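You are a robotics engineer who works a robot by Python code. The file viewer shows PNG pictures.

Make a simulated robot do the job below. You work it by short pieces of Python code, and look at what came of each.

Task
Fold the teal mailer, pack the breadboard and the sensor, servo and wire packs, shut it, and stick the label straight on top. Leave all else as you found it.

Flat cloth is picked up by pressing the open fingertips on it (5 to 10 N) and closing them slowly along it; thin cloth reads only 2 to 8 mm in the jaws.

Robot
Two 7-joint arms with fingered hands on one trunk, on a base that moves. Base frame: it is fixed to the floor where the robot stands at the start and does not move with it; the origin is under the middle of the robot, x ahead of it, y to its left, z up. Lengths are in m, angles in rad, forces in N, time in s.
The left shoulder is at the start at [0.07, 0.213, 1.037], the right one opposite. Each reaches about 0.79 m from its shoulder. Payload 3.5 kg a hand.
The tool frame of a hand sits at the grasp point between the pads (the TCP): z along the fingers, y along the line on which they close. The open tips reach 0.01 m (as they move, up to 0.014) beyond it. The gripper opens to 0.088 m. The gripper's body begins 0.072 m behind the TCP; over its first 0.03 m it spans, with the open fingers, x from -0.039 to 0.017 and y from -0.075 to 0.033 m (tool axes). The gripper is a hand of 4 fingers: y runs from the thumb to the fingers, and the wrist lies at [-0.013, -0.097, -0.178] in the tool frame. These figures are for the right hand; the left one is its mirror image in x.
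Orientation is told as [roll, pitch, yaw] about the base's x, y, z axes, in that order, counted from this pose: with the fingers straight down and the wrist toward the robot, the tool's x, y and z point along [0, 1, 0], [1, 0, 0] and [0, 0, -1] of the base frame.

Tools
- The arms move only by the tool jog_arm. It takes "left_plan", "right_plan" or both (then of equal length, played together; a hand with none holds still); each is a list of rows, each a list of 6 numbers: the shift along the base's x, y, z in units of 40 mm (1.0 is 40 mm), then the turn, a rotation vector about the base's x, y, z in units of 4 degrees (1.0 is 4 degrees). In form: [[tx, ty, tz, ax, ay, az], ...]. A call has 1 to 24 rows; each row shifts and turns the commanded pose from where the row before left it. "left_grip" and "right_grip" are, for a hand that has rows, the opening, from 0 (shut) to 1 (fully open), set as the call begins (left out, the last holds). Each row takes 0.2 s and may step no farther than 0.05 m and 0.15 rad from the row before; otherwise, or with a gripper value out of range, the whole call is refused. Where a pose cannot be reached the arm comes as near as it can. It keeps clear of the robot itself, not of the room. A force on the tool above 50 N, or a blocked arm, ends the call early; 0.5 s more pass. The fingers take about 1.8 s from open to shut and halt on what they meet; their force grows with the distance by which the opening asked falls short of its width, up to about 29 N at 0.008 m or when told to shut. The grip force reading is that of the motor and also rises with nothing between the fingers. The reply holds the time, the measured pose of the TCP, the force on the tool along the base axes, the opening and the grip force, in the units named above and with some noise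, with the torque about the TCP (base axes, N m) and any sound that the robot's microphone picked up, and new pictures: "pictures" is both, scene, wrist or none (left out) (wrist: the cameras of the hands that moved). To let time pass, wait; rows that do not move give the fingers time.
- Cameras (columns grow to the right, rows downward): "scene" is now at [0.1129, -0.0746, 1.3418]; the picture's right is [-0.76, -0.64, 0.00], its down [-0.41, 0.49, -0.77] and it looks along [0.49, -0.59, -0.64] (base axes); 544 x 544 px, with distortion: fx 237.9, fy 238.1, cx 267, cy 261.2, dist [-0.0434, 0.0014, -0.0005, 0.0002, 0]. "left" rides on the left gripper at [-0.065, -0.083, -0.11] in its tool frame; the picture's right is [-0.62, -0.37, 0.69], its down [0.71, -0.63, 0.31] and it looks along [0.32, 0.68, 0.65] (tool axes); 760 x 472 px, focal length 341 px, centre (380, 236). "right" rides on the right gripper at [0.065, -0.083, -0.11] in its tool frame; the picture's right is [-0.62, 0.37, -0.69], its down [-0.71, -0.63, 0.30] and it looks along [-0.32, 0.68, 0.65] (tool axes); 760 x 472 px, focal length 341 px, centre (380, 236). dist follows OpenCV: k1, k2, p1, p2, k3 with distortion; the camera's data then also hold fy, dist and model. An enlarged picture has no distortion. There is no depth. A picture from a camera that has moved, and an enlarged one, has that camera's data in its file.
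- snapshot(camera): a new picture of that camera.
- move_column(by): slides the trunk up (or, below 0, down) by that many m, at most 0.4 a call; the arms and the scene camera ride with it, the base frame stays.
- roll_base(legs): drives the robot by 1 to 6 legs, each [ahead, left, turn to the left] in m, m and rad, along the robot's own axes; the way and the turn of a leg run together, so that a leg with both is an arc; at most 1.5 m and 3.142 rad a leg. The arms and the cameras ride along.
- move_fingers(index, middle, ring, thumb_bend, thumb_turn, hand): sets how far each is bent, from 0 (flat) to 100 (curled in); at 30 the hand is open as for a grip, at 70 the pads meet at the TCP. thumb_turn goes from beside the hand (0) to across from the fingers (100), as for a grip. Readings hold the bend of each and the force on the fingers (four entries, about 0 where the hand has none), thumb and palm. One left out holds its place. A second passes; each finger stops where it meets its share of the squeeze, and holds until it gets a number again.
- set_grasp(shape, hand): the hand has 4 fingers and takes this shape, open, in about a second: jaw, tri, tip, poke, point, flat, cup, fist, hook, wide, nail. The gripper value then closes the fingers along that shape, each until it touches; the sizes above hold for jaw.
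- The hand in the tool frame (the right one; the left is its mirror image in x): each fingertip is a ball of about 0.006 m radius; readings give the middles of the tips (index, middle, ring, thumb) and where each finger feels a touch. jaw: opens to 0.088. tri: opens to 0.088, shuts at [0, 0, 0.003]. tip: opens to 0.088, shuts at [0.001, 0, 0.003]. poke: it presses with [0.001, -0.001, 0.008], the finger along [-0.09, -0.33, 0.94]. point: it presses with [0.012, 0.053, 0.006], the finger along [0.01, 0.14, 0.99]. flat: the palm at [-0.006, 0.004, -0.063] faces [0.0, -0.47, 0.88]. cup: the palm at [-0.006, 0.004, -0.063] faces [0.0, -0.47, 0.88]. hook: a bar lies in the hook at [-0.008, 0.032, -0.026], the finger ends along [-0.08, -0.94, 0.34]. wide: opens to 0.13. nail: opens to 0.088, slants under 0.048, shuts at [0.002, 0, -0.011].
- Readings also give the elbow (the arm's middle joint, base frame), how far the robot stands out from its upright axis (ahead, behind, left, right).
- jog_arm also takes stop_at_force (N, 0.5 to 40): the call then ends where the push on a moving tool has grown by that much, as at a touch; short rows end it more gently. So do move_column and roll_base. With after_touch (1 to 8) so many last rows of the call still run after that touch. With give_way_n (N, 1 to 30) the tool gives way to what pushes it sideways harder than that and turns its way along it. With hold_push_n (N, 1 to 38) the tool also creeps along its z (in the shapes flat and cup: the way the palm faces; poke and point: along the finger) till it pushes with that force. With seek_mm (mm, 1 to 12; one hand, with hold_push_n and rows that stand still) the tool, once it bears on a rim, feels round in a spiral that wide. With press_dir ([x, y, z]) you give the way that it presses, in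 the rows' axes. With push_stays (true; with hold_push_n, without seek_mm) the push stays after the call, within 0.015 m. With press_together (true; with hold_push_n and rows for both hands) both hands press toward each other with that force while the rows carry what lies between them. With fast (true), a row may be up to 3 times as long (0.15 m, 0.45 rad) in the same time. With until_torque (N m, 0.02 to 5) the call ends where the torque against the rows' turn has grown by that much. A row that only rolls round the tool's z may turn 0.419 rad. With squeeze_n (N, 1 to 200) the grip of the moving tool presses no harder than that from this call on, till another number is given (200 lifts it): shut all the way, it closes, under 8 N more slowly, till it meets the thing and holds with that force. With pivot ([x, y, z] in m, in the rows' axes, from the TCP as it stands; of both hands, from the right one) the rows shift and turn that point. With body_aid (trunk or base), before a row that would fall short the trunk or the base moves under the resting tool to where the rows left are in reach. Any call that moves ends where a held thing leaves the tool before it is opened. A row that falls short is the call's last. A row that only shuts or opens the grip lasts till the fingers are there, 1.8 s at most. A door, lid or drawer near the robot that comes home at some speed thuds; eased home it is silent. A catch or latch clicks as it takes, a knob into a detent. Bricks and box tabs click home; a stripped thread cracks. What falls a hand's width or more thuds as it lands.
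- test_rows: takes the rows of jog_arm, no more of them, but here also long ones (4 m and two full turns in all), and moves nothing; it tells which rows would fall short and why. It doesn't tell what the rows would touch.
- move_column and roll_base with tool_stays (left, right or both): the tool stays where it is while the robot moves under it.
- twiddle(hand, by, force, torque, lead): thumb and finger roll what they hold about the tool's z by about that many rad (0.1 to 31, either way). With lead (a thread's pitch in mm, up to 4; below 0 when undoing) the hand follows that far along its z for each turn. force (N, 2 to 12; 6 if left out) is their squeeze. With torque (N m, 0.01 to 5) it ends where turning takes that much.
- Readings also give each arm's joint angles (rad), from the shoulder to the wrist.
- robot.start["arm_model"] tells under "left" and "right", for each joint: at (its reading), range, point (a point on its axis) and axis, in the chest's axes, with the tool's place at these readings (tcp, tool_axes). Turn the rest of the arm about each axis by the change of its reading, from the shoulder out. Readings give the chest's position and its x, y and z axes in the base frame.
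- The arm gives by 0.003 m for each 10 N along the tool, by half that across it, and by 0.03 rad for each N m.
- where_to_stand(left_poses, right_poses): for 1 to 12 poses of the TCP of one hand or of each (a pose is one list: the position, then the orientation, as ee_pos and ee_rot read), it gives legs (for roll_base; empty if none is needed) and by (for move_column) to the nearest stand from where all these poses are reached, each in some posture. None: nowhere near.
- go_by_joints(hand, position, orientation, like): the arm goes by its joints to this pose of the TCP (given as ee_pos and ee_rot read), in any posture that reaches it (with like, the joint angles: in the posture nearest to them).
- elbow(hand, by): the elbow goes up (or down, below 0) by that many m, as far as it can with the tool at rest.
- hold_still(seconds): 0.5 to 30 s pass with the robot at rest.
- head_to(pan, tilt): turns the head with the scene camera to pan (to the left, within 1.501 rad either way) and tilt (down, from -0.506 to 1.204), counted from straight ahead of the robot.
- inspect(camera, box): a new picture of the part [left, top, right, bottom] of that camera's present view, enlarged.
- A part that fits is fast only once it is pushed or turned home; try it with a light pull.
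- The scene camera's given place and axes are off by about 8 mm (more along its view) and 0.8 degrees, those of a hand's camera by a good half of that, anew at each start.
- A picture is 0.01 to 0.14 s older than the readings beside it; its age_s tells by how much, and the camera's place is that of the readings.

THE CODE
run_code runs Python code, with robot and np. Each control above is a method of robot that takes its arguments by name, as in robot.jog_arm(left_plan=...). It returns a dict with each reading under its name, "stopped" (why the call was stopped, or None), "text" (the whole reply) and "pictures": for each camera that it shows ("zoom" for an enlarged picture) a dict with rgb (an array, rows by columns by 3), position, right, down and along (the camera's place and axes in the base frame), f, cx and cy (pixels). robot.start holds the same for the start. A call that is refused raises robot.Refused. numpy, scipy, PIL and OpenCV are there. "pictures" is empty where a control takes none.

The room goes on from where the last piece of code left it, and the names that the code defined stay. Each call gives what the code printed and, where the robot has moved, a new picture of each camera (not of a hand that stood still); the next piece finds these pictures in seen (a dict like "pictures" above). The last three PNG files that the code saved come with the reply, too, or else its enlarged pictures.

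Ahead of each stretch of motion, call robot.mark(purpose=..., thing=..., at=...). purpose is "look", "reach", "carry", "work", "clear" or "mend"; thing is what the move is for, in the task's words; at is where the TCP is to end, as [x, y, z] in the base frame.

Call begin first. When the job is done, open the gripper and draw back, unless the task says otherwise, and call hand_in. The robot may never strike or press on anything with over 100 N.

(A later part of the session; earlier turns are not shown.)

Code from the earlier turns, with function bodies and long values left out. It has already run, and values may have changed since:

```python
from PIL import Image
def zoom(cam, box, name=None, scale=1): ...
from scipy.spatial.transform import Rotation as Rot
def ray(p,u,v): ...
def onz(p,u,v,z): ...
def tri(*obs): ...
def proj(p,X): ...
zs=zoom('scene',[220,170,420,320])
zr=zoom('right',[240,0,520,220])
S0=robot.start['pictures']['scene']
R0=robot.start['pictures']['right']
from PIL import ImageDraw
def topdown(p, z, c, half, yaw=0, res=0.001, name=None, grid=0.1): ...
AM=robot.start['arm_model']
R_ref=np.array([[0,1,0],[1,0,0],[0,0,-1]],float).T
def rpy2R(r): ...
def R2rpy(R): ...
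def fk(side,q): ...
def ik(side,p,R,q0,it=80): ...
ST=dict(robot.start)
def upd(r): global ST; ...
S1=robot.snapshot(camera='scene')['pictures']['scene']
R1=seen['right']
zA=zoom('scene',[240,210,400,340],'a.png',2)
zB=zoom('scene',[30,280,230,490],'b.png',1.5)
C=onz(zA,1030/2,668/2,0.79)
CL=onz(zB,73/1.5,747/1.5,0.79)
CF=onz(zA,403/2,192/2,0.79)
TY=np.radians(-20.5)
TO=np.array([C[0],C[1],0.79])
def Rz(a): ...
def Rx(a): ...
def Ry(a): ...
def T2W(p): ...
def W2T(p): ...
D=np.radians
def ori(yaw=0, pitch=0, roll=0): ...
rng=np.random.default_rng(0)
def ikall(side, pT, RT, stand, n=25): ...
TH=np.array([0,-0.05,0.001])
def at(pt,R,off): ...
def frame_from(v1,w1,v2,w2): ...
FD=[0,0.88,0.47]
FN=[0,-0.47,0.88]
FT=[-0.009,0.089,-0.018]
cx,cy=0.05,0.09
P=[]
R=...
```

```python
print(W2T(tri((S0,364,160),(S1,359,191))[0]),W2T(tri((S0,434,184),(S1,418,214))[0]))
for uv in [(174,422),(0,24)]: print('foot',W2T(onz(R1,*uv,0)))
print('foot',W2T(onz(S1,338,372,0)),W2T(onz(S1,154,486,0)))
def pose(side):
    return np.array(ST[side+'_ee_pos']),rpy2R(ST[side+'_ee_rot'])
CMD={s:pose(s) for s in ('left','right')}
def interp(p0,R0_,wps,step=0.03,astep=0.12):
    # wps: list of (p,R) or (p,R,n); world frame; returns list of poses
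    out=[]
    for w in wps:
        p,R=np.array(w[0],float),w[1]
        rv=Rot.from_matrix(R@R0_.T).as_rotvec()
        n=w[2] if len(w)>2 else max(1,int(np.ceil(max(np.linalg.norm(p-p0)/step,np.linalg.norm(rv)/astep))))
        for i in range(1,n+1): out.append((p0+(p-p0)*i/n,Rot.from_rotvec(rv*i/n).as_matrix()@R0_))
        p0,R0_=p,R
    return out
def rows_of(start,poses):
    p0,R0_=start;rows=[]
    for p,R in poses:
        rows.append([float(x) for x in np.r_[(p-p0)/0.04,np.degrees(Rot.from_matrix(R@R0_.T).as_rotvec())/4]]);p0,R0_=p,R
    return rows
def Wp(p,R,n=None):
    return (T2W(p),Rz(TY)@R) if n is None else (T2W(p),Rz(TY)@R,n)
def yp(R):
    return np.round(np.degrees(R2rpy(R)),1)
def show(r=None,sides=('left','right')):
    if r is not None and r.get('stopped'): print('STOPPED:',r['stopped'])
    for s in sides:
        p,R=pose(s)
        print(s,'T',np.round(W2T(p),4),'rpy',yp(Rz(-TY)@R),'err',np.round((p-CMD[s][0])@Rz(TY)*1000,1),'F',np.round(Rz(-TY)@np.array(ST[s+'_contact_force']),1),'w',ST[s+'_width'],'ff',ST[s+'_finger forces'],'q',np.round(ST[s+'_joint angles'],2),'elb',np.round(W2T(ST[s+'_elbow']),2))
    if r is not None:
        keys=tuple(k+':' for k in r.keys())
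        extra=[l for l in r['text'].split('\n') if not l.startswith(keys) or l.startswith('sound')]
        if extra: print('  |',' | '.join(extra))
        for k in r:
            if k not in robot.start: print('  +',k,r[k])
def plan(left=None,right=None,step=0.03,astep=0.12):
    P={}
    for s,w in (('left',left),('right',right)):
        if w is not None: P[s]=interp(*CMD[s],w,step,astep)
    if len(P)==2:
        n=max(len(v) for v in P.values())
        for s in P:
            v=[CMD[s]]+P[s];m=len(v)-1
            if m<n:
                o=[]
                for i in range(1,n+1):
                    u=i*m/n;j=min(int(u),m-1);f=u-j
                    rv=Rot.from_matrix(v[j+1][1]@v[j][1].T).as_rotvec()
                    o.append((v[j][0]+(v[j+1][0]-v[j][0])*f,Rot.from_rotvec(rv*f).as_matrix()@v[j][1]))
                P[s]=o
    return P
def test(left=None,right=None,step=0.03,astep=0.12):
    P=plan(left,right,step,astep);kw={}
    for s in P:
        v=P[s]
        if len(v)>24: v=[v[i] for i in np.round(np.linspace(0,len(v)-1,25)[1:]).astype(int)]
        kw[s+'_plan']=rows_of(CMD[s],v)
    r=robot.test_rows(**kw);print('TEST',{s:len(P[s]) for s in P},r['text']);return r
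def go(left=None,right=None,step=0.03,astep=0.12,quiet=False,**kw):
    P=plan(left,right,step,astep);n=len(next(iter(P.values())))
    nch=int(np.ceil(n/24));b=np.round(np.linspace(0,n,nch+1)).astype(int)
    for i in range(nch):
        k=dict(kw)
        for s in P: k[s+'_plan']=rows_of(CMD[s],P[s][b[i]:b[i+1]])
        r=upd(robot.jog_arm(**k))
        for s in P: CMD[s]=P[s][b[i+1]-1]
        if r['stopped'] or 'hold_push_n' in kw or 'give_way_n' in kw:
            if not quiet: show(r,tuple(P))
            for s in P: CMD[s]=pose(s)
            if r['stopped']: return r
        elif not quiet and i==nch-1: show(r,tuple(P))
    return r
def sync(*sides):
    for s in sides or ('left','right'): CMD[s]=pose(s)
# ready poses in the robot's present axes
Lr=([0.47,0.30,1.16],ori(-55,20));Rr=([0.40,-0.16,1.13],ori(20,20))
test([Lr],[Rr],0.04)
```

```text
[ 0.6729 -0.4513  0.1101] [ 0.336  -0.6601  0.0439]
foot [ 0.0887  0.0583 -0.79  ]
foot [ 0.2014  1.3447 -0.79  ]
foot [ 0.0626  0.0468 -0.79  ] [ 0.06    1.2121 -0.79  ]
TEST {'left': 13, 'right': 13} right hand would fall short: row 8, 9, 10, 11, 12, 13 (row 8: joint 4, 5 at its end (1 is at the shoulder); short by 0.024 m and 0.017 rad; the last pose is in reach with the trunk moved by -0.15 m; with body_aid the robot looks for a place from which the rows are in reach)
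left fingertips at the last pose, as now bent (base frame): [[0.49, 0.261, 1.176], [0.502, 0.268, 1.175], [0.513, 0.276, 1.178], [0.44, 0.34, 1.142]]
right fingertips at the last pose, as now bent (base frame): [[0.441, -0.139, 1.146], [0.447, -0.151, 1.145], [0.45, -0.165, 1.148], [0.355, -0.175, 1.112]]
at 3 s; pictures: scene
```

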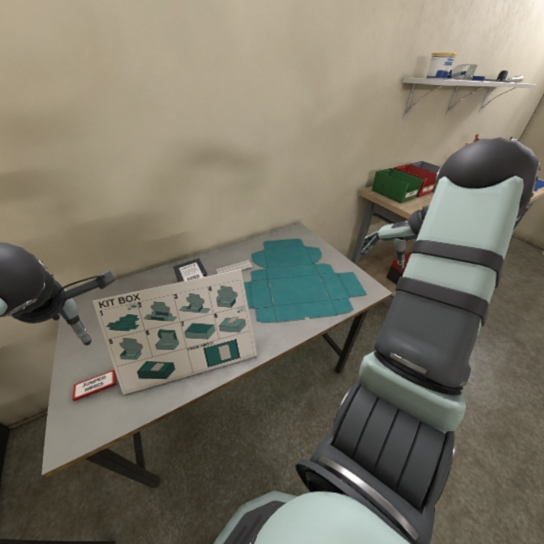

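```python
Lr=([0.52,0.30,1.16],ori(-60,20));Rr=([0.52,-0.17,1.13],ori(25,15))
test([Lr],[([0.47,-0.47,1.135],ori(10,5)),Rr],0.04)
for stand in [(-0.33,-0.02,12,0.3),(-0.32,0.0,12,0.27)]:
    print(stand)
    P=[('Lp0','left',[0.243,0.36,0.01],ori(-55,25)),('Rp0','right',[0.21,0.27,0.01],ori(20,20)),('Lp1','left',[0.05,0.11,0.01],ori(-35,25)),('Lp1b','left',[0.07,0.11,0.01],ori(-45,20)),('Rp1','right',[0.05,0.015,0.01],ori(45,20)),('Rp1b','right',[0.07,0.015,0.01],ori(60,15))]
    for th in (0,60,120):
        n_=[-np.sin(D(th)),0,np.cos(D(th))];R=frame_from(FD,[0,1,0.1*(th==0)],FN,n_)
        P.append(('back%d'%th,'right',at([0.07+0.0765+0.065*np.cos(D(th)),cy-0.1,0.065*np.sin(D(th))-0.01],R,FT),R))
    for n,s,p,R in P:
        o=ikall(s,p,R,stand,14)
        print('  ',n,len(o),[ (round(float(m),2),np.round(q,1).tolist(),np.round(e,2).tolist()) for m,q,e in o[:2]])
```

```text
TEST {'left': 16, 'right': 16} every row is in reach
left fingertips at the last pose, as now bent (base frame): [[0.537, 0.259, 1.175], [0.55, 0.265, 1.175], [0.561, 0.273, 1.177], [0.495, 0.343, 1.142]]
right fingertips at the last pose, as now bent (base frame): [[0.56, -0.145, 1.142], [0.567, -0.157, 1.142], [0.572, -0.17, 1.145], [0.475, -0.19, 1.118]]
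(-0.33, -0.02, 12, 0.3)
   Lp0 9 [(0.45, [1.3, 0.6, 1.0, 0.5, -0.5, -1.1, -1.4], [-0.09, 0.39, 0.23]), (0.36, [1.4, 0.5, 1.4, 0.4, 0.6, -1.1, -2.3], [-0.08, 0.38, 0.24])]
   Rp0 6 [(0.22, [1.1, -0.2, 1.8, 1.1, 0.2, 1.2, -1.7], [0.01, -0.08, 0.17]), (0.05, [0.8, -0.3, 2.1, 1.0, -0.6, 1.0, -2.7], [-0.05, -0.05, 0.12])]
   Lp1 5 [(0.2, [1.7, 0.8, 0.6, 2.3, -0.5, 0.6, -1.9], [-0.13, 0.44, 0.29]), (0.19, [0.9, 1.0, 1.7, 2.3, 0.1, 0.6, -2.0], [-0.22, 0.46, 0.19])]
   Lp1b 7 [(0.33, [2.0, 0.5, 0.3, 2.2, -0.5, 0.4, -1.5], [-0.08, 0.38, 0.38]), (0.33, [1.9, 0.7, 0.5, 2.2, -0.3, 0.4, -1.6], [-0.11, 0.42, 0.35])]
   Rp1 2 [(0.08, [1.2, 0.9, 1.1, 2.4, -0.3, 1.0, -2.0], [0.01, -0.38, 0.22]), (0.05, [1.9, -0.0, -0.0, 2.4, -1.4, 1.1, -1.7], [0.06, -0.14, 0.36])]
   Rp1b 7 [(0.22, [2.1, -0.1, -0.1, 2.3, -1.0, 0.7, -1.2], [0.03, -0.12, 0.42]), (0.22, [2.1, -0.0, -0.1, 2.3, -0.9, 0.7, -1.2], [0.04, -0.15, 0.43])]
   back0 6 [(0.35, [0.6, 0.5, 2.2, 0.6, 0.0, -1.7, 0.9], [-0.02, -0.29, 0.09]), (0.35, [0.6, 0.5, 2.2, 0.6, 0.0, -1.7, 0.9], [-0.02, -0.29, 0.09])]
   back60 5 [(0.5, [0.9, 0.8, 1.7, 1.1, 0.0, -1.5, -0.1], [-0.0, -0.36, 0.17]), (0.5, [0.9, 0.8, 1.7, 1.1, -0.1, -1.5, 0.0], [-0.0, -0.36, 0.16])]
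   back120 7 [(0.9, [1.6, 0.9, 0.6, 1.6, -0.6, -1.0, -0.8], [0.02, -0.38, 0.28]), (0.9, [1.5, 1.0, 0.8, 1.6, -0.3, -1.0, -1.0], [0.01, -0.4, 0.27])]
(-0.32, 0.0, 12, 0.27)
   Lp0 7 [(0.88, [1.6, 0.7, 0.9, 0.9, -0.2, -0.9, -1.6], [-0.1, 0.45, 0.25]), (0.84, [1.6, 0.7, 0.8, 0.9, -0.4, -0.9, -1.4], [-0.1, 0.44, 0.25])]
   Rp0 8 [(0.09, [1.7, -0.3, 1.1, 1.2, 0.9, 0.7, -0.3], [0.03, -0.02, 0.29]), (0.06, [0.7, -0.3, 2.1, 1.2, -0.8, 1.1, -2.9], [-0.04, -0.04, 0.08])]
   Lp1 4 [(0.11, [2.0, -0.0, -0.1, 2.4, -1.3, 0.8, -1.7], [-0.02, 0.28, 0.36]), (0.1, [1.9, 0.5, 0.3, 2.4, -0.8, 0.7, -1.7], [-0.07, 0.41, 0.33])]
   Lp1b 9 [(0.26, [2.1, -0.1, -0.1, 2.3, -1.1, 0.5, -1.3], [-0.04, 0.25, 0.41]), (0.24, [2.1, 0.2, 0.2, 2.3, -0.7, 0.5, -1.4], [-0.06, 0.35, 0.4])]
   Rp1 0 []
   Rp1b 6 [(0.1, [2.2, 0.0, -0.1, 2.4, -1.0, 0.6, -1.3], [0.04, -0.14, 0.42]), (0.1, [2.2, 0.2, -0.0, 2.4, -0.8, 0.6, -1.3], [0.04, -0.19, 0.42])]
   back0 3 [(0.33, [0.5, 0.6, 2.2, 0.9, -0.4, -1.5, 1.3], [-0.04, -0.3, 0.06]), (0.26, [0.6, 0.6, 2.3, 0.9, 0.5, -1.6, 0.5], [-0.02, -0.31, 0.07])]
   back60 4 [(0.53, [0.9, 0.9, 1.7, 1.3, 0.0, -1.5, -0.0], [-0.01, -0.37, 0.15]), (0.52, [0.9, 0.9, 1.6, 1.2, -0.8, -1.5, 0.7], [-0.0, -0.36, 0.14])]
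   back120 4 [(0.82, [1.0, 1.1, 1.7, 1.7, 0.6, -1.0, -1.4], [-0.03, -0.42, 0.2]), (0.64, [1.8, 0.9, 0.3, 1.7, -0.8, -1.0, -0.7], [0.03, -0.36, 0.29])]
at 3 s; pictures: scene
```

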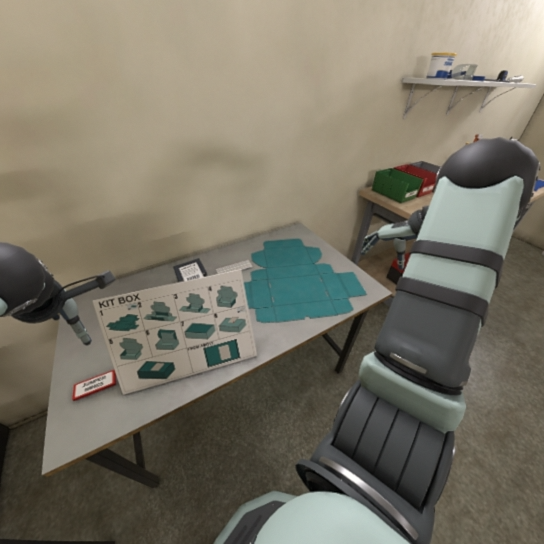

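```python
def stand_now():
    x,y,h=ST['robot x, y, heading'];p=W2T([x,y,0]);return p[0],p[1],np.degrees(h-TY)
def leg_to(n,t,hd,frm=None):
    n0,t0,h0=frm or stand_now();th=D(hd-h0)
    d=(Rz(-D(h0))@np.array([n-n0,t-t0,0]))[:2]
    if abs(th)>1e-4:
        V=np.array([[np.sin(th),-(1-np.cos(th))],[1-np.cos(th),np.sin(th)]])/th;d=np.linalg.solve(V,d)
    return [float(d[0]),float(d[1]),float(th)]
Lr=([0.55,0.28,1.16],ori(-70,0));Rr=([0.42,-0.36,1.13],ori(50,10))
t=test([Lr],[Rr],0.04)
if 'every row' in t['text']:
    robot.mark(purpose='reach',thing='teal mailer',at=T2W([0.236,0.36,0.01]).tolist())
    go([Lr],[Rr],0.04)
    r=upd(robot.roll_base(legs=[leg_to(-0.33,-0.01,11)]));sync();show(r);print(stand_now())
    r=upd(robot.head_to(pan=0.1,tilt=0.95))
```

```text
TEST {'left': 11, 'right': 11} every row is in reach
left fingertips at the last pose, as now bent (base frame): [[0.559, 0.234, 1.159], [0.573, 0.238, 1.158], [0.586, 0.243, 1.161], [0.53, 0.329, 1.16]]
right fingertips at the last pose, as now bent (base frame): [[0.446, -0.319, 1.138], [0.457, -0.327, 1.137], [0.467, -0.336, 1.14], [0.387, -0.397, 1.122]]
left T [-0.0506  1.2871  0.37  ] rpy [ -0.1  -0.3 -49.9] err [-2.4 -1.2  0. ] F [ 0.1  0.  -0.6] w 0.0876 ff [0.0, 0.1, 0.1, 0.1, 0.0, 0.1] q [ 2.45  0.7   0.47  1.35  0.39 -1.04 -1.69] elb [-0.38  1.29  0.61]
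right T [0.0528 0.6455 0.3416] rpy [ -0.1 -10.2  70.3] err [-1.3  2.2  1.6] F [ 0.  -0.1 -1.2] w 0.0877 ff [0.1, 0.0, 0.0, 0.1, 0.0, 0.1] q [ 2.65  0.33 -0.94  1.88 -1.26 -0.5  -1.07] elb [-0.15  0.6   0.68]
  + left joints allow a turn about the tool's z of [1.222, -2.967]
  + right joints allow a turn about the tool's z of [1.396, -1.396]
left T [0.1537 0.3763 0.3703] rpy [ -0.2  -0.1 -59.3] err [0. 0. 0.] F [-0.4 -0.1  0. ] w 0.0876 ff [0.0, 0.0, 0.0, 0.0, 0.0, 0.0] q [ 2.44  0.7   0.47  1.34  0.39 -1.04 -1.69] elb [-0.17  0.43  0.61]
right T [ 0.147  -0.2742  0.3412] rpy [ -0.2 -10.3  60.7] err [0. 0. 0.] F [ 0.6 -0.3  0.1] w 0.0877 ff [0.0, 0.0, 0.0, 0.0, 0.0, 0.0] q [ 2.65  0.34 -0.94  1.88 -1.26 -0.5  -1.07] elb [-0.06 -0.29  0.68]
(np.float64(-0.33365175693357696), np.float64(-0.004927391181750904), np.float64(10.988900600828334))
at 13 s; pictures: scene, right, left
```

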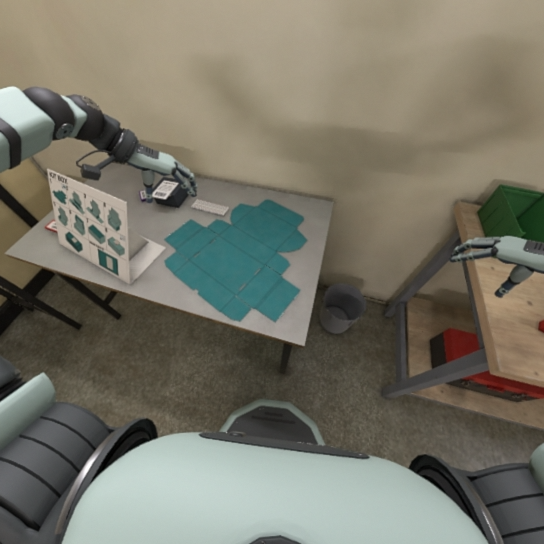

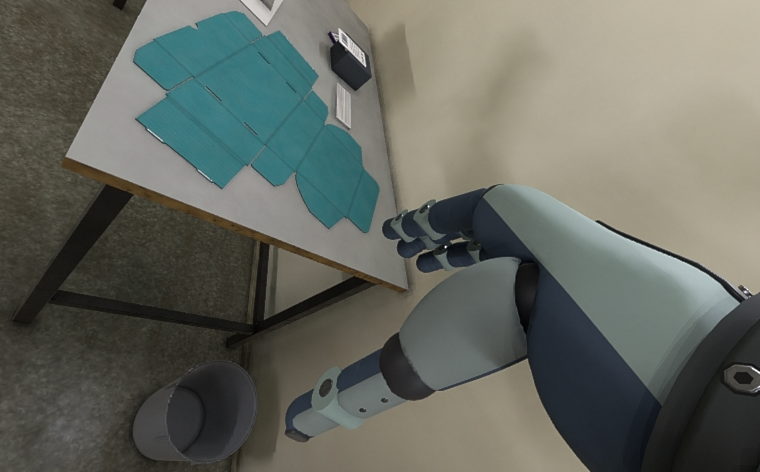

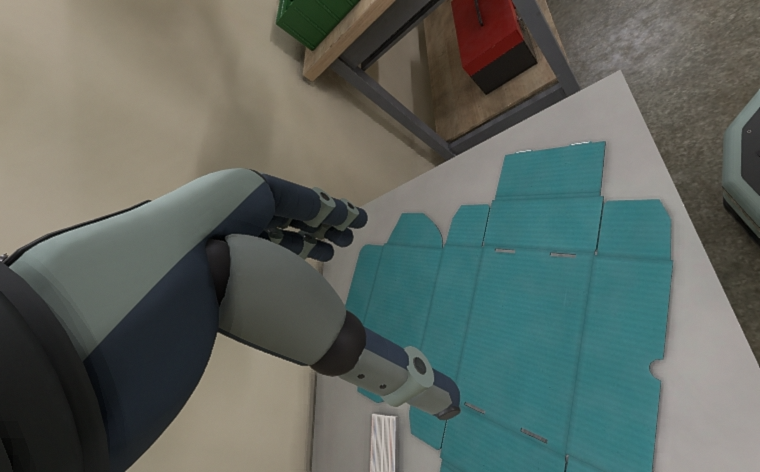

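```python
S2=seen['scene'];R2=seen['right'];L2=seen['left'];ST2=dict(ST)
zS2=zoom('scene',[160,185,335,360],'a.png',2)
zR2=zoom('right',[50,0,420,250],'b.png',1.7)
zL2=zoom('left',[330,55,700,472],'c.png',1.7)
print(zR2['f'],zL2['f'])
```

```text
643.4 385.7
at 13 s; pictures: a.png, b.png, c.png
```

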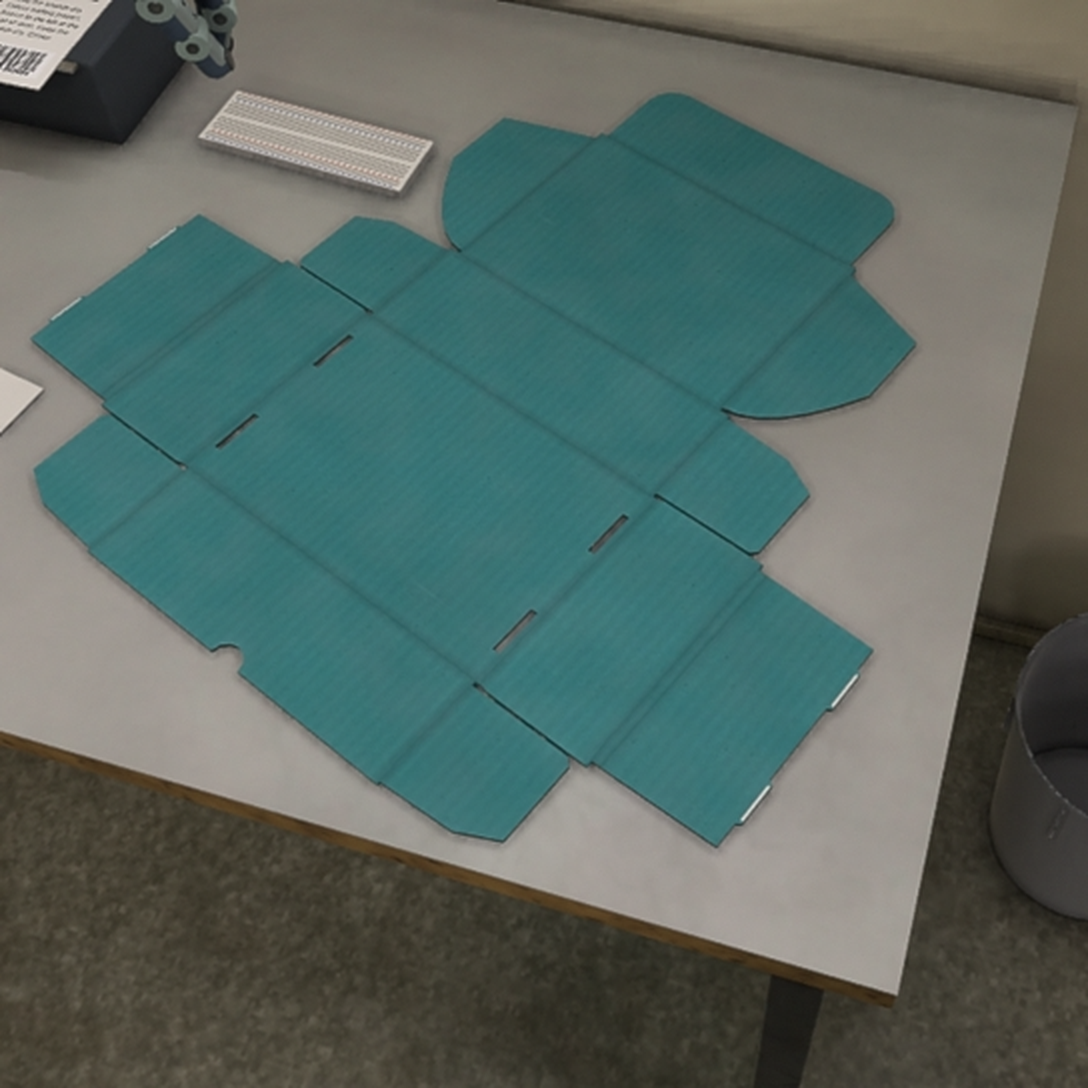

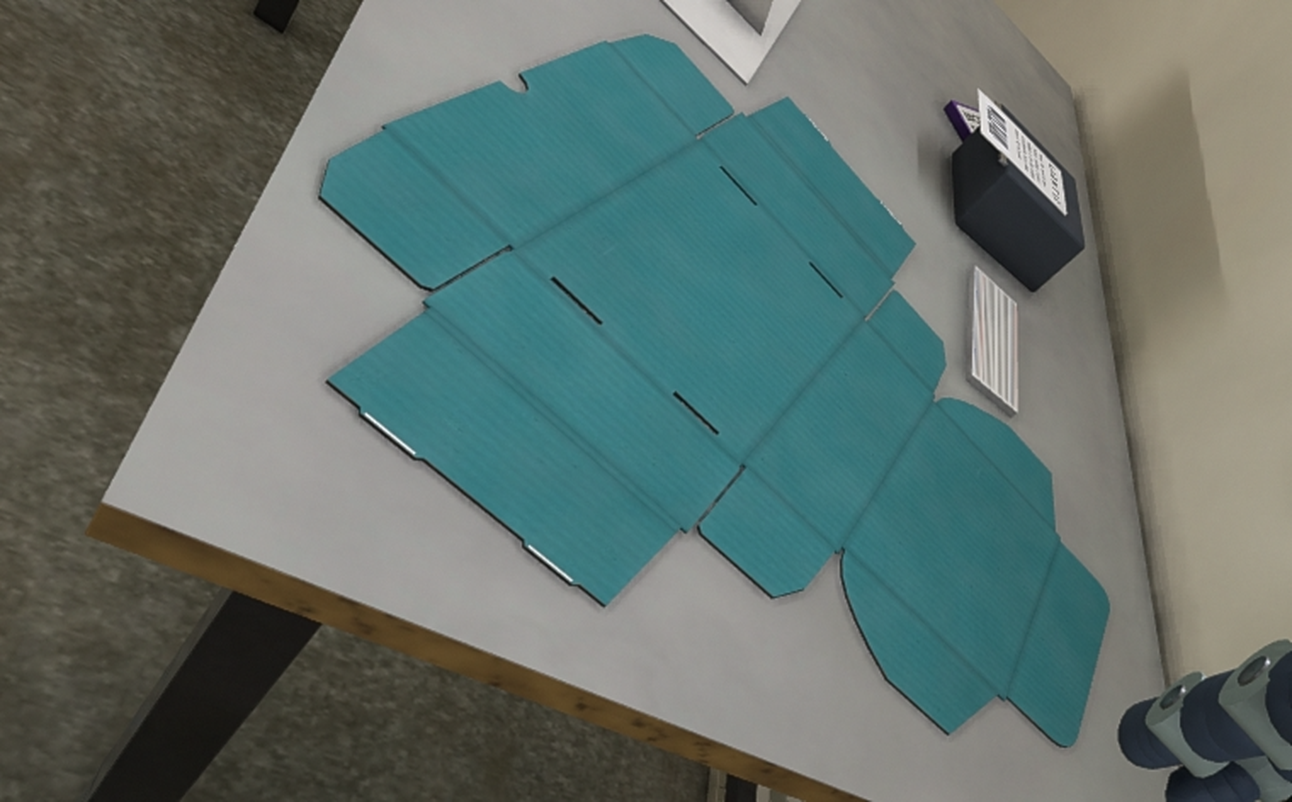

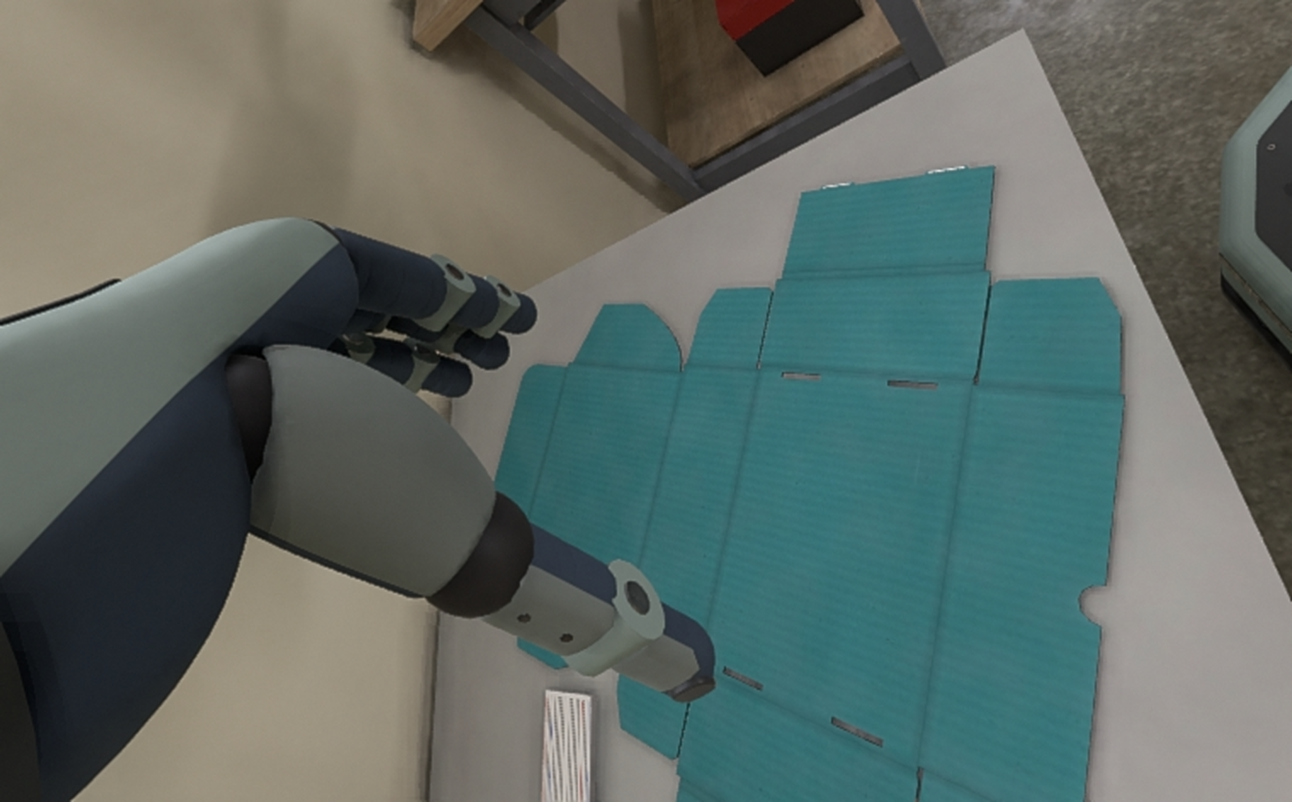

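```python
zoom('scene',[90,150,230,290],'a.png',2)
zoom('right',[230,0,390,135],'b.png',1.5)
```

```text
at 13 s; pictures: a.png, b.png
```

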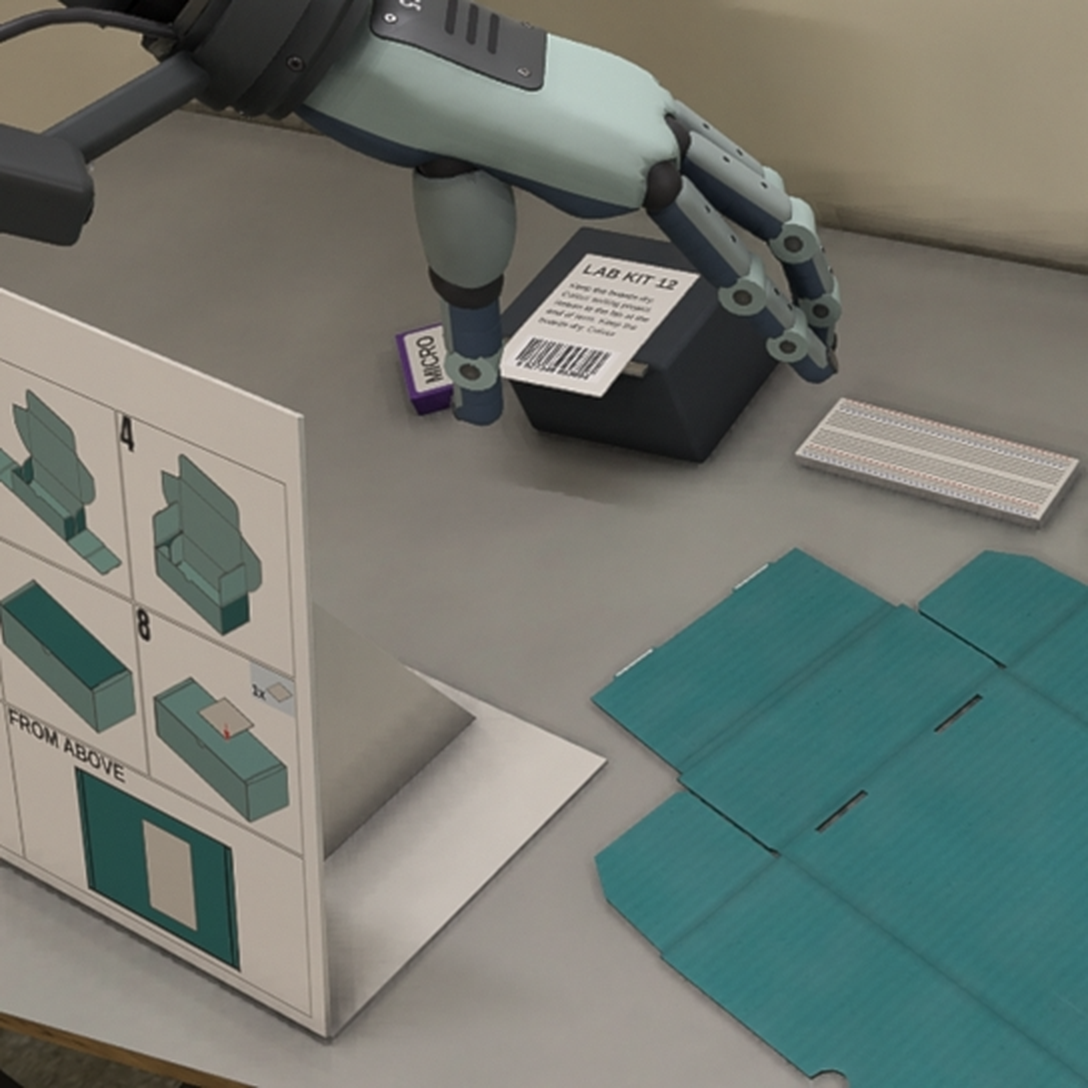

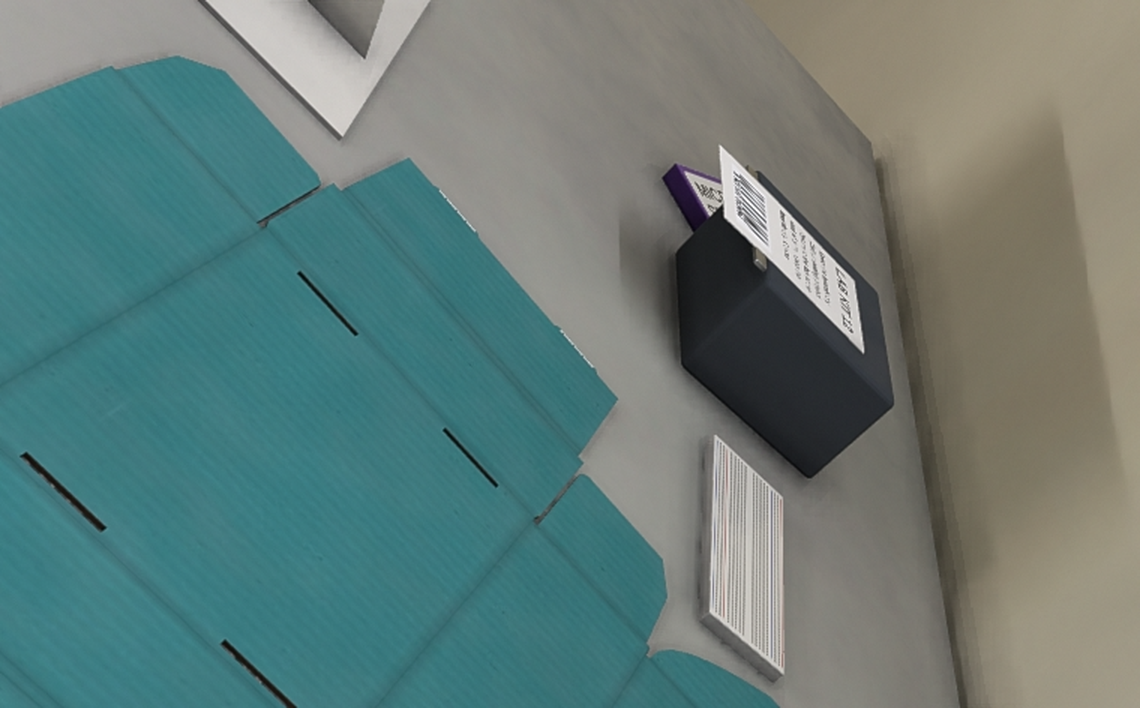

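```python
from scipy.optimize import least_squares
zH=zoom('scene',[90,150,230,290])
OBS=[]
def add(cam,p,k,d,w=1.0):
    for n,uv in d.items(): OBS.append((cam,p,n,np.array(uv,float)/k,w))
add('scene',zS2,2,dict(C=(897,993),RiF=(717,845),RiB=(873,650),LiF=(32,340),LiB=(198,214),Rf=(915,344),Lf=(503,118),Re=(503,838),Le=(34,471),sLF=(237,430),sLB=(333,350),sRF=(515,631),sRB=(608,534),nL=(211,649),nR=(238,671),foot=(43,389),CF=(1077,103)))
add('right',zR2,1.7,dict(C=(102,502),RiF=(328,380),RiB=(606,604),LiF=(788,97),LiB=(915,243),Rf=(950,733),Lf=(1051,474),Re=(320,196),Le=(675,43),sLF=(739,185),sLB=(826,279),sRF=(577,300),sRB=(696,412),nL=(520,74),nR=(500,81),foot=(748,81)))
add('left',zL2,1.7,dict(C=(1024,29),RiF=(995,166),RiB=(802,193),Rf=(604,305),Re=(1099,277),sLF=(857,731),sLB=(742,678),sRF=(913,384),sRB=(801,376),nL=(1101,626),nR=(1105,584)))
add('scene',zA,2,dict(C=(1030,668),RiF=(856,676),RiB=(762,521),Rf=(528,360),Lf=(76,399),Re=(764,773),Le=(112,848),sLF=(221,704),sLB=(202,608),sRF=(584,665),sRB=(543,574),nL=(434,837),nR=(471,831),CF=(403,192)))
add('right',zr,1.5,dict(LiF=(375,21),LiB=(598,154),Lf=(845,416),Le=(275,128),sLF=(507,377),sLB=(633,421),nL=(320,572),nR=(334,636),foot=(350,76)))
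add('right',R0,1,dict(RiF=(418.7,444.1),RiB=(483.0,396.4)))
add('scene',zs,1,dict(RiF=(433,308),Re=(393,345),Le=(92,376),sLF=(143,319),sLB=(135,283),sRF=(309,304),sRB=(290,270),nL=(242,370),nR=(260,368),Lf=(80,205),Rf=(280,191)),0.6)
FIX={}
pl,Rl=np.array(ST2['left_ee_pos']),rpy2R(ST2['left_ee_rot'])
FIX['Lth']=pl+Rl@np.array(ST2['left_fingertips'][3]);FIX['Lix']=pl+Rl@np.array(ST2['left_fingertips'][0])
add('scene',zH,2,dict(Lth=(478,403),Lix=(815,362)),0.3)
CAL={c:np.zeros(6) for c in ('scene','left','right')}
def cal(p,cam,x=None):
    x=CAL[cam] if x is None else x
    M=np.stack([p['right'],p['down'],p['along']],1);q=dict(p)
    q['position']=np.array(p['position'])+M@x[:3];M=M@Rot.from_rotvec(x[3:]).as_matrix()
    q['right'],q['down'],q['along']=M.T
    return q
def bundle(verbose=True):
    names=sorted({o[2] for o in OBS}-set(FIX));cams=['scene','left','right']
    views=[]
    for o in OBS:
        if not any(o[1] is v for v in views): views.append(o[1])
    vi=[[o[1] is v for v in views].index(True) for o in OBS]
    X0=np.array([tri(*[(o[1],*o[3]) for o in OBS if o[2]==n])[0] for n in names])
    nv=len(views)
    def res(x):
        c=x[:18].reshape(3,6);vv=x[18:18+6*nv].reshape(nv,6);X=dict(zip(names,x[18+6*nv:].reshape(-1,3)));X.update(FIX);r=[];cc={}
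        for o,j in zip(OBS,vi):
            if j not in cc: cc[j]=cal(o[1],o[0],c[cams.index(o[0])]+vv[j])
            r+=list((proj(cc[j],X[o[2]])[0]-o[3])*o[4]/0.7)
        r+=list(c[0]/[.005,.005,.008,.008,.008,.008])+list(c[1]/[.003,.003,.004,.005,.005,.005])+list(c[2]/[.003,.003,.004,.005,.005,.005])
        r+=list((vv/[.0006,.0006,.0006,.0012,.0012,.0012]).ravel())
        for n,z in ZFIX.items(): r.append((X[n][2]-z)/0.0007)
        return np.array(r)
    s=least_squares(res,np.r_[np.zeros(18+6*nv),X0.ravel()],x_scale=0.01)
    for i,c in enumerate(cams): CAL[c]=s.x[6*i:6*i+6]
    X=dict(zip(names,s.x[18+6*nv:].reshape(-1,3)))
    if verbose:
        print('rms',np.sqrt(np.mean(s.fun[:2*len(OBS)]**2)));print(CAL);print(s.x[18:18+6*nv].reshape(nv,6))
        for n in names: print(n,W2T(X[n]))
    return X
ZFIX={}
X=bundle()
```

```text
rms 0.42318296471861216
{'scene': array([-0.0011, -0.0004,  0.0119,  0.0071, -0.0166, -0.0084]), 'left': array([ 0.0031,  0.0034, -0.0032,  0.0013,  0.0071,  0.0042]), 'right': array([ 0.0015, -0.0006, -0.0029,  0.0011,  0.0057, -0.0047])}
[[ 0.      0.0001 -0.0001 -0.0002  0.0003  0.0005]
 [ 0.0001  0.0001  0.      0.     -0.     -0.0001]
 [ 0.0001  0.0001 -0.0001  0.0001  0.0004  0.0002]
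 [ 0.     -0.0002  0.0001  0.0005 -0.0001 -0.0005]
 [-0.     -0.0001 -0.0001 -0.      0.0003 -0.0002]
 [ 0.     -0.      0.      0.      0.      0.    ]
 [ 0.      0.      0.0001 -0.0002 -0.0004 -0.0002]
 [-0.0001  0.     -0.     -0.     -0.0002 -0.    ]]
C [ 0.0342 -0.0055 -0.0107]
CF [ 0.7221  0.0044 -0.0128]
Le [ 0.1869  0.5723 -0.0083]
Lf [ 0.5755  0.4107 -0.0079]
LiB [ 0.4168  0.5809 -0.0072]
LiF [ 0.2805  0.632  -0.0081]
Re [ 0.0496  0.2071 -0.0078]
Rf [ 0.4476  0.0724 -0.0074]
RiB [ 0.2162  0.0484 -0.0068]
RiF [ 0.0797  0.1    -0.0078]
foot [ 0.2443  0.6006 -0.0069]
nL [ 0.1058  0.4066 -0.0084]
nR [ 0.0979  0.3852 -0.0077]
sLB [ 0.329   0.4353 -0.0074]
sLF [ 0.2508  0.4649 -0.0076]
sRB [ 0.246   0.2164 -0.0067]
sRF [ 0.1677  0.2458 -0.0069]
at 13 s; pictures: 043_zoom.png
```

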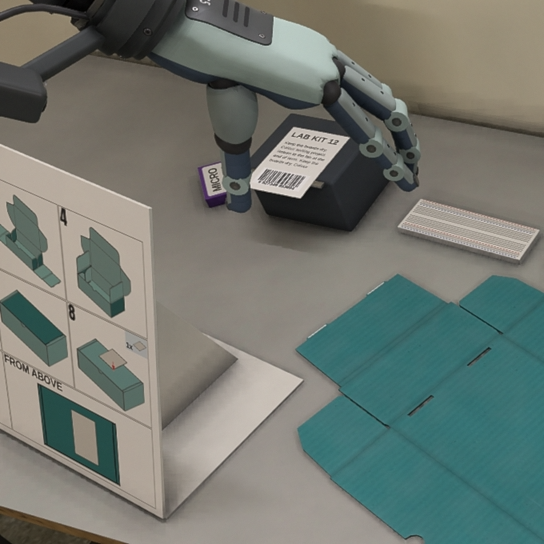

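```python
cS=cal(zS2,'scene')
e=onz(cS,0,733/2,0.7795)-X['C'];print(np.degrees(np.arctan2(e[1],e[0]))-90)
e=onz(cal(zB,'scene'),73/1.5,747/1.5,0.7795)-X['C'];print(np.degrees(np.arctan2(e[1],e[0]))-90,np.linalg.norm(e))
TY=D(-19.8);TO=np.array([X['C'][0],X['C'][1],0.7795])
ctr=np.mean([X[n] for n in ('sLF','sLB','sRF','sRB')],0)
e=(X['LiF']+X['LiB']-X['RiF']-X['RiB']);byaw=np.arctan2(e[1],e[0])-np.pi/2
print(W2T(ctr),np.degrees(byaw-TY),stand_now())
for n in X: print(n,np.round(Rz(-byaw)@(X[n]-ctr),4))
I=topdown(cS,ctr[2],ctr[:2]+0.11*np.array([np.cos(byaw),np.sin(byaw)]),(0.3,0.3),byaw,0.0005,'a.png',grid=None)
```

```text
-19.513776349327046
-19.639905633465574 1.2620560043589153
[0.2184 0.3434 0.0034] -21.36132635540253 (np.float64(-0.36778909374335866), np.float64(0.005036165930168373), np.float64(10.288900600828336))
C [-0.0783 -0.3994 -0.0036]
CF [ 0.5618 -0.1474 -0.0056]
Le [-0.1393  0.1951 -0.0011]
Lf [ 0.2814  0.181  -0.0007]
LiB [ 0.0728  0.2843 -0.    ]
LiF [-0.0728  0.284  -0.0009]
Re [-0.1389 -0.1951 -0.0007]
Rf [ 0.281  -0.1806 -0.0003]
RiB [ 0.0729 -0.2848  0.0003]
RiF [-0.0729 -0.2846 -0.0006]
foot [-0.0956  0.2419  0.0002]
nL [-0.1567  0.0114 -0.0012]
nR [-0.1565 -0.0114 -0.0006]
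sLB [ 0.0421  0.117  -0.0002]
sLF [-0.0417  0.1171 -0.0005]
sRB [ 0.0416 -0.117   0.0004]
sRF [-0.042  -0.1172  0.0003]
at 13 s; pictures: a.png
```

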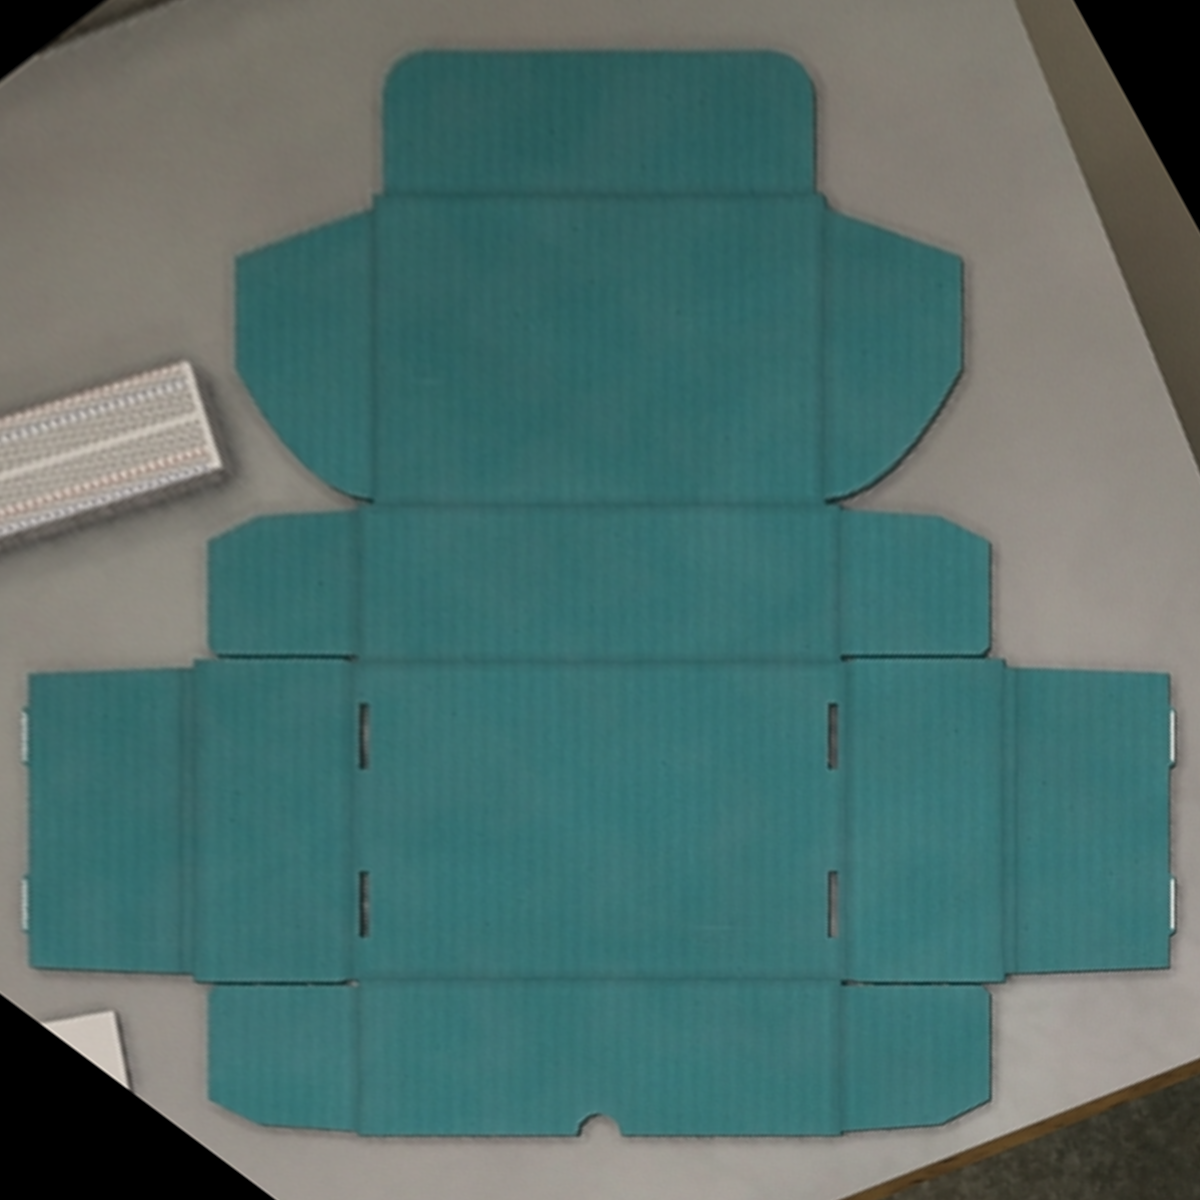

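```python
TY=D(-19.7)
# ---- model of the mailer (mid-plane, box frame: a forward, l left) ----
HD=0.0795;HW=0.1235;EH=0.1205;WH=0.078;LW=0.1128;LL=0.1555
def hinge(o,ax,ang):
    R=Rot.from_rotvec(np.array(ax,float)*D(ang)).as_matrix();T=np.eye(4);o=np.array([o[0],o[1],0.]);T[:3,:3]=R;T[:3,3]=o-R@o;return T
FLAP=[(0.003,0),(0.009,0.017),(0.022,0.035),(0.04,0.052),(0.068,0.068),(0.1235,0.068),(0.149,0)]
EAR=[(0.002,0),(0.002,0.072),(0.005,0.075),(0.059,0.075),(0.0715,0.05),(0.075,0)]
def panels(B,zoff=0.0):
    g=lambda k:B.get(k,0.)
    T0=np.eye(4);T0[:3,:3]=Rz(D(B['yaw']));T0[:3,3]=[B['n'],B['t'],0.0015+g('z')]
    P={'base':(T0,[(-HD,-HW),(-HD,HW),(HD,HW),(HD,-HW)])}
    Tf=T0@hinge((-HD,0),(0,1,0),g('f'));Tb=T0@hinge((HD,0),(0,-1,0),g('b'))
    P['f']=(Tf,[(-HD,-EH),(-HD,EH),(-HD-0.0775,EH),(-HD-0.0775,-EH)])
    P['b']=(Tb,[(HD,-EH),(HD,EH),(HD+WH,EH),(HD+WH,-EH)])
    a1=HD+WH;Tl=Tb@hinge((a1,0),(0,-1,0),g('lid'));a2=a1+LL
    P['lid']=(Tl,[(a1,-LW),(a1,LW),(a2,LW),(a2,-LW)])
    P['tuck']=(Tl@hinge((a2,0),(0,-1,0),g('tuck')),[(a2,-.1075),(a2,.1075),(a2+.052,.1075),(a2+.066,.102),(a2+.0715,.088),(a2+.0715,-.088),(a2+.066,-.102),(a2+.052,-.1075)])
    for s,c in ((1,'L'),(-1,'R')):
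        P['ef'+c]=(Tf@hinge((0,s*EH),(s,0,0),g('ef'+c)),[(-HD-r,s*(EH+e)) for r,e in EAR])
        P['eb'+c]=(Tb@hinge((0,s*EH),(s,0,0),g('eb'+c)),[(HD+r,s*(EH+e)) for r,e in EAR])
        P['fl'+c]=(Tl@hinge((0,s*LW),(s,0,0),g('fl'+c)),[(a1+r,s*(LW+e)) for r,e in FLAP])
        To=T0@hinge((0,s*HW),(s,0,0),g('o'+c));P['o'+c]=(To,[(-.0805,s*HW),(.0805,s*HW),(.0805,s*.2025),(-.0805,s*.2025)])
        Ts=To@hinge((0,s*.2025),(s,0,0),g('i'+c)/2);Ti=Ts@hinge((0,s*.2088),(s,0,0),g('i'+c)/2)
        P['i'+c]=(Ti,[(-.076,s*.2088),(.076,s*.2088),(.073,s*.2847),(-.073,s*.2847)])
    return {k:np.array([(T@np.array([x,y,zoff,1]))[:3] for x,y in v]) for k,(T,v) in P.items()}
def B2T(p,B=None):
    B=B or BOX;return np.array([B['n'],B['t'],0])+Rz(D(B['yaw']))@np.array(p,float)
def T2B(p,B=None):
    B=B or BOX;return Rz(-D(B['yaw']))@(np.array(p,float)-np.array([B['n'],B['t'],0]))
def Bp(p,R,n=None): return Wp(B2T(p),Rz(D(BOX['yaw']))@R,n)
def projT(p,P): return proj(p,np.array([T2W(x) for x in np.atleast_2d(P)]))
def overlay(p,name,B=None,k=2,pts=None,keys=None):
    I=Image.fromarray(p['rgb']);I=I.resize((int(I.width*k),int(I.height*k)),Image.LANCZOS);d=ImageDraw.Draw(I)
    if B is not False:
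      for n,v in panels(B or BOX).items():
        if keys and n not in keys: continue
        W=np.array([T2W(x) for x in v])
        if ((W-p['position'])@p['along']).min()<0.02: continue
        uv=(proj(p,W)+0.5)*k-0.5;d.line([tuple(x) for x in uv]+[tuple(uv[0])],fill=(255,230,0),width=1)
    for x in (pts if pts is not None else []):
        u,v=(projT(p,x)[0]+0.5)*k-0.5;d.ellipse([u-4,v-4,u+4,v+4],outline=(255,0,0))
    I.save(name)
def cz(cam,box,name=None,k=2): return cal(zoom(cam,box,name,k),cam)
c=W2T(ctr);BOX=dict(n=c[0],t=c[1],yaw=np.degrees(byaw-TY));print(BOX)
robot.mark(purpose='reach',thing='teal mailer',at=T2W(B2T([0,-0.02,0.012])).tolist())
r=upd(robot.move_column(by=-0.2));sync()
w=[Bp([0,-0.02,0.024],ori(-29,0.5))]
t=test(w)
if 'every row' in t['text']:
    go(w)
    r=go([Bp([0,-0.02,0.004],ori(-29,0.5),8)],stop_at_force=4)
    print(ST['left_fingertips'])
```

```text
{'n': np.float64(0.2190304011060803), 't': np.float64(0.3430314460736302), 'yaw': np.float64(-21.461326355402534)}
TEST {'left': 7} every row is in reach
left fingertips at the last pose, as now bent (base frame): [[0.494, -0.773, 0.802], [0.507, -0.769, 0.801], [0.52, -0.764, 0.804], [0.465, -0.678, 0.802]]
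left T [0.21   0.3265 0.0234] rpy [  0.2  -0.4 -50.7] err [-1.7  2.1 -0.6] F [ 1.2  0.4 -0.1] w 0.0876 ff [0.1, 0.0, 0.0, 0.0, 0.1, 0.1] q [ 1.93  0.54  0.64  1.16  0.19 -0.68 -1.51] elb [-0.11  0.41  0.33]
  + left joints allow a turn about the tool's z of [0.698, -2.269]
STOPPED: stopped in row 8 (left hand): the force on the tool changed by as much as was asked; the commanded pose now lies on the row's line, as far along as the tool got
left T [0.211  0.3252 0.0124] rpy [  0.4  -0.8 -50.5] err [-0.7  0.8  8.4] F [-0.1  0.6  1.3] w 0.0875 ff [0.0, 2.2, 0.1, 0.1, 0.1, 0.0] q [ 1.9   0.54  0.64  1.14  0.17 -0.67 -1.51] elb [-0.11  0.41  0.32]
  + left_touch [None, [0.0064, 0.053, 0.0095], None, None]
  + left joints allow a turn about the tool's z of [0.524, -2.269]
  + stopped in row 8 (left hand) the force on the tool changed by as much as was asked; the commanded pose now lies on the row's line, as far along as the tool got
[[-0.0049, 0.0492, 0.0018], [0.0093, 0.0504, 0.0031], [0.0234, 0.0496, -0.0005], [-0.0008, -0.0499, 0.0007]]
at 20 s; pictures: scene, right, left
```

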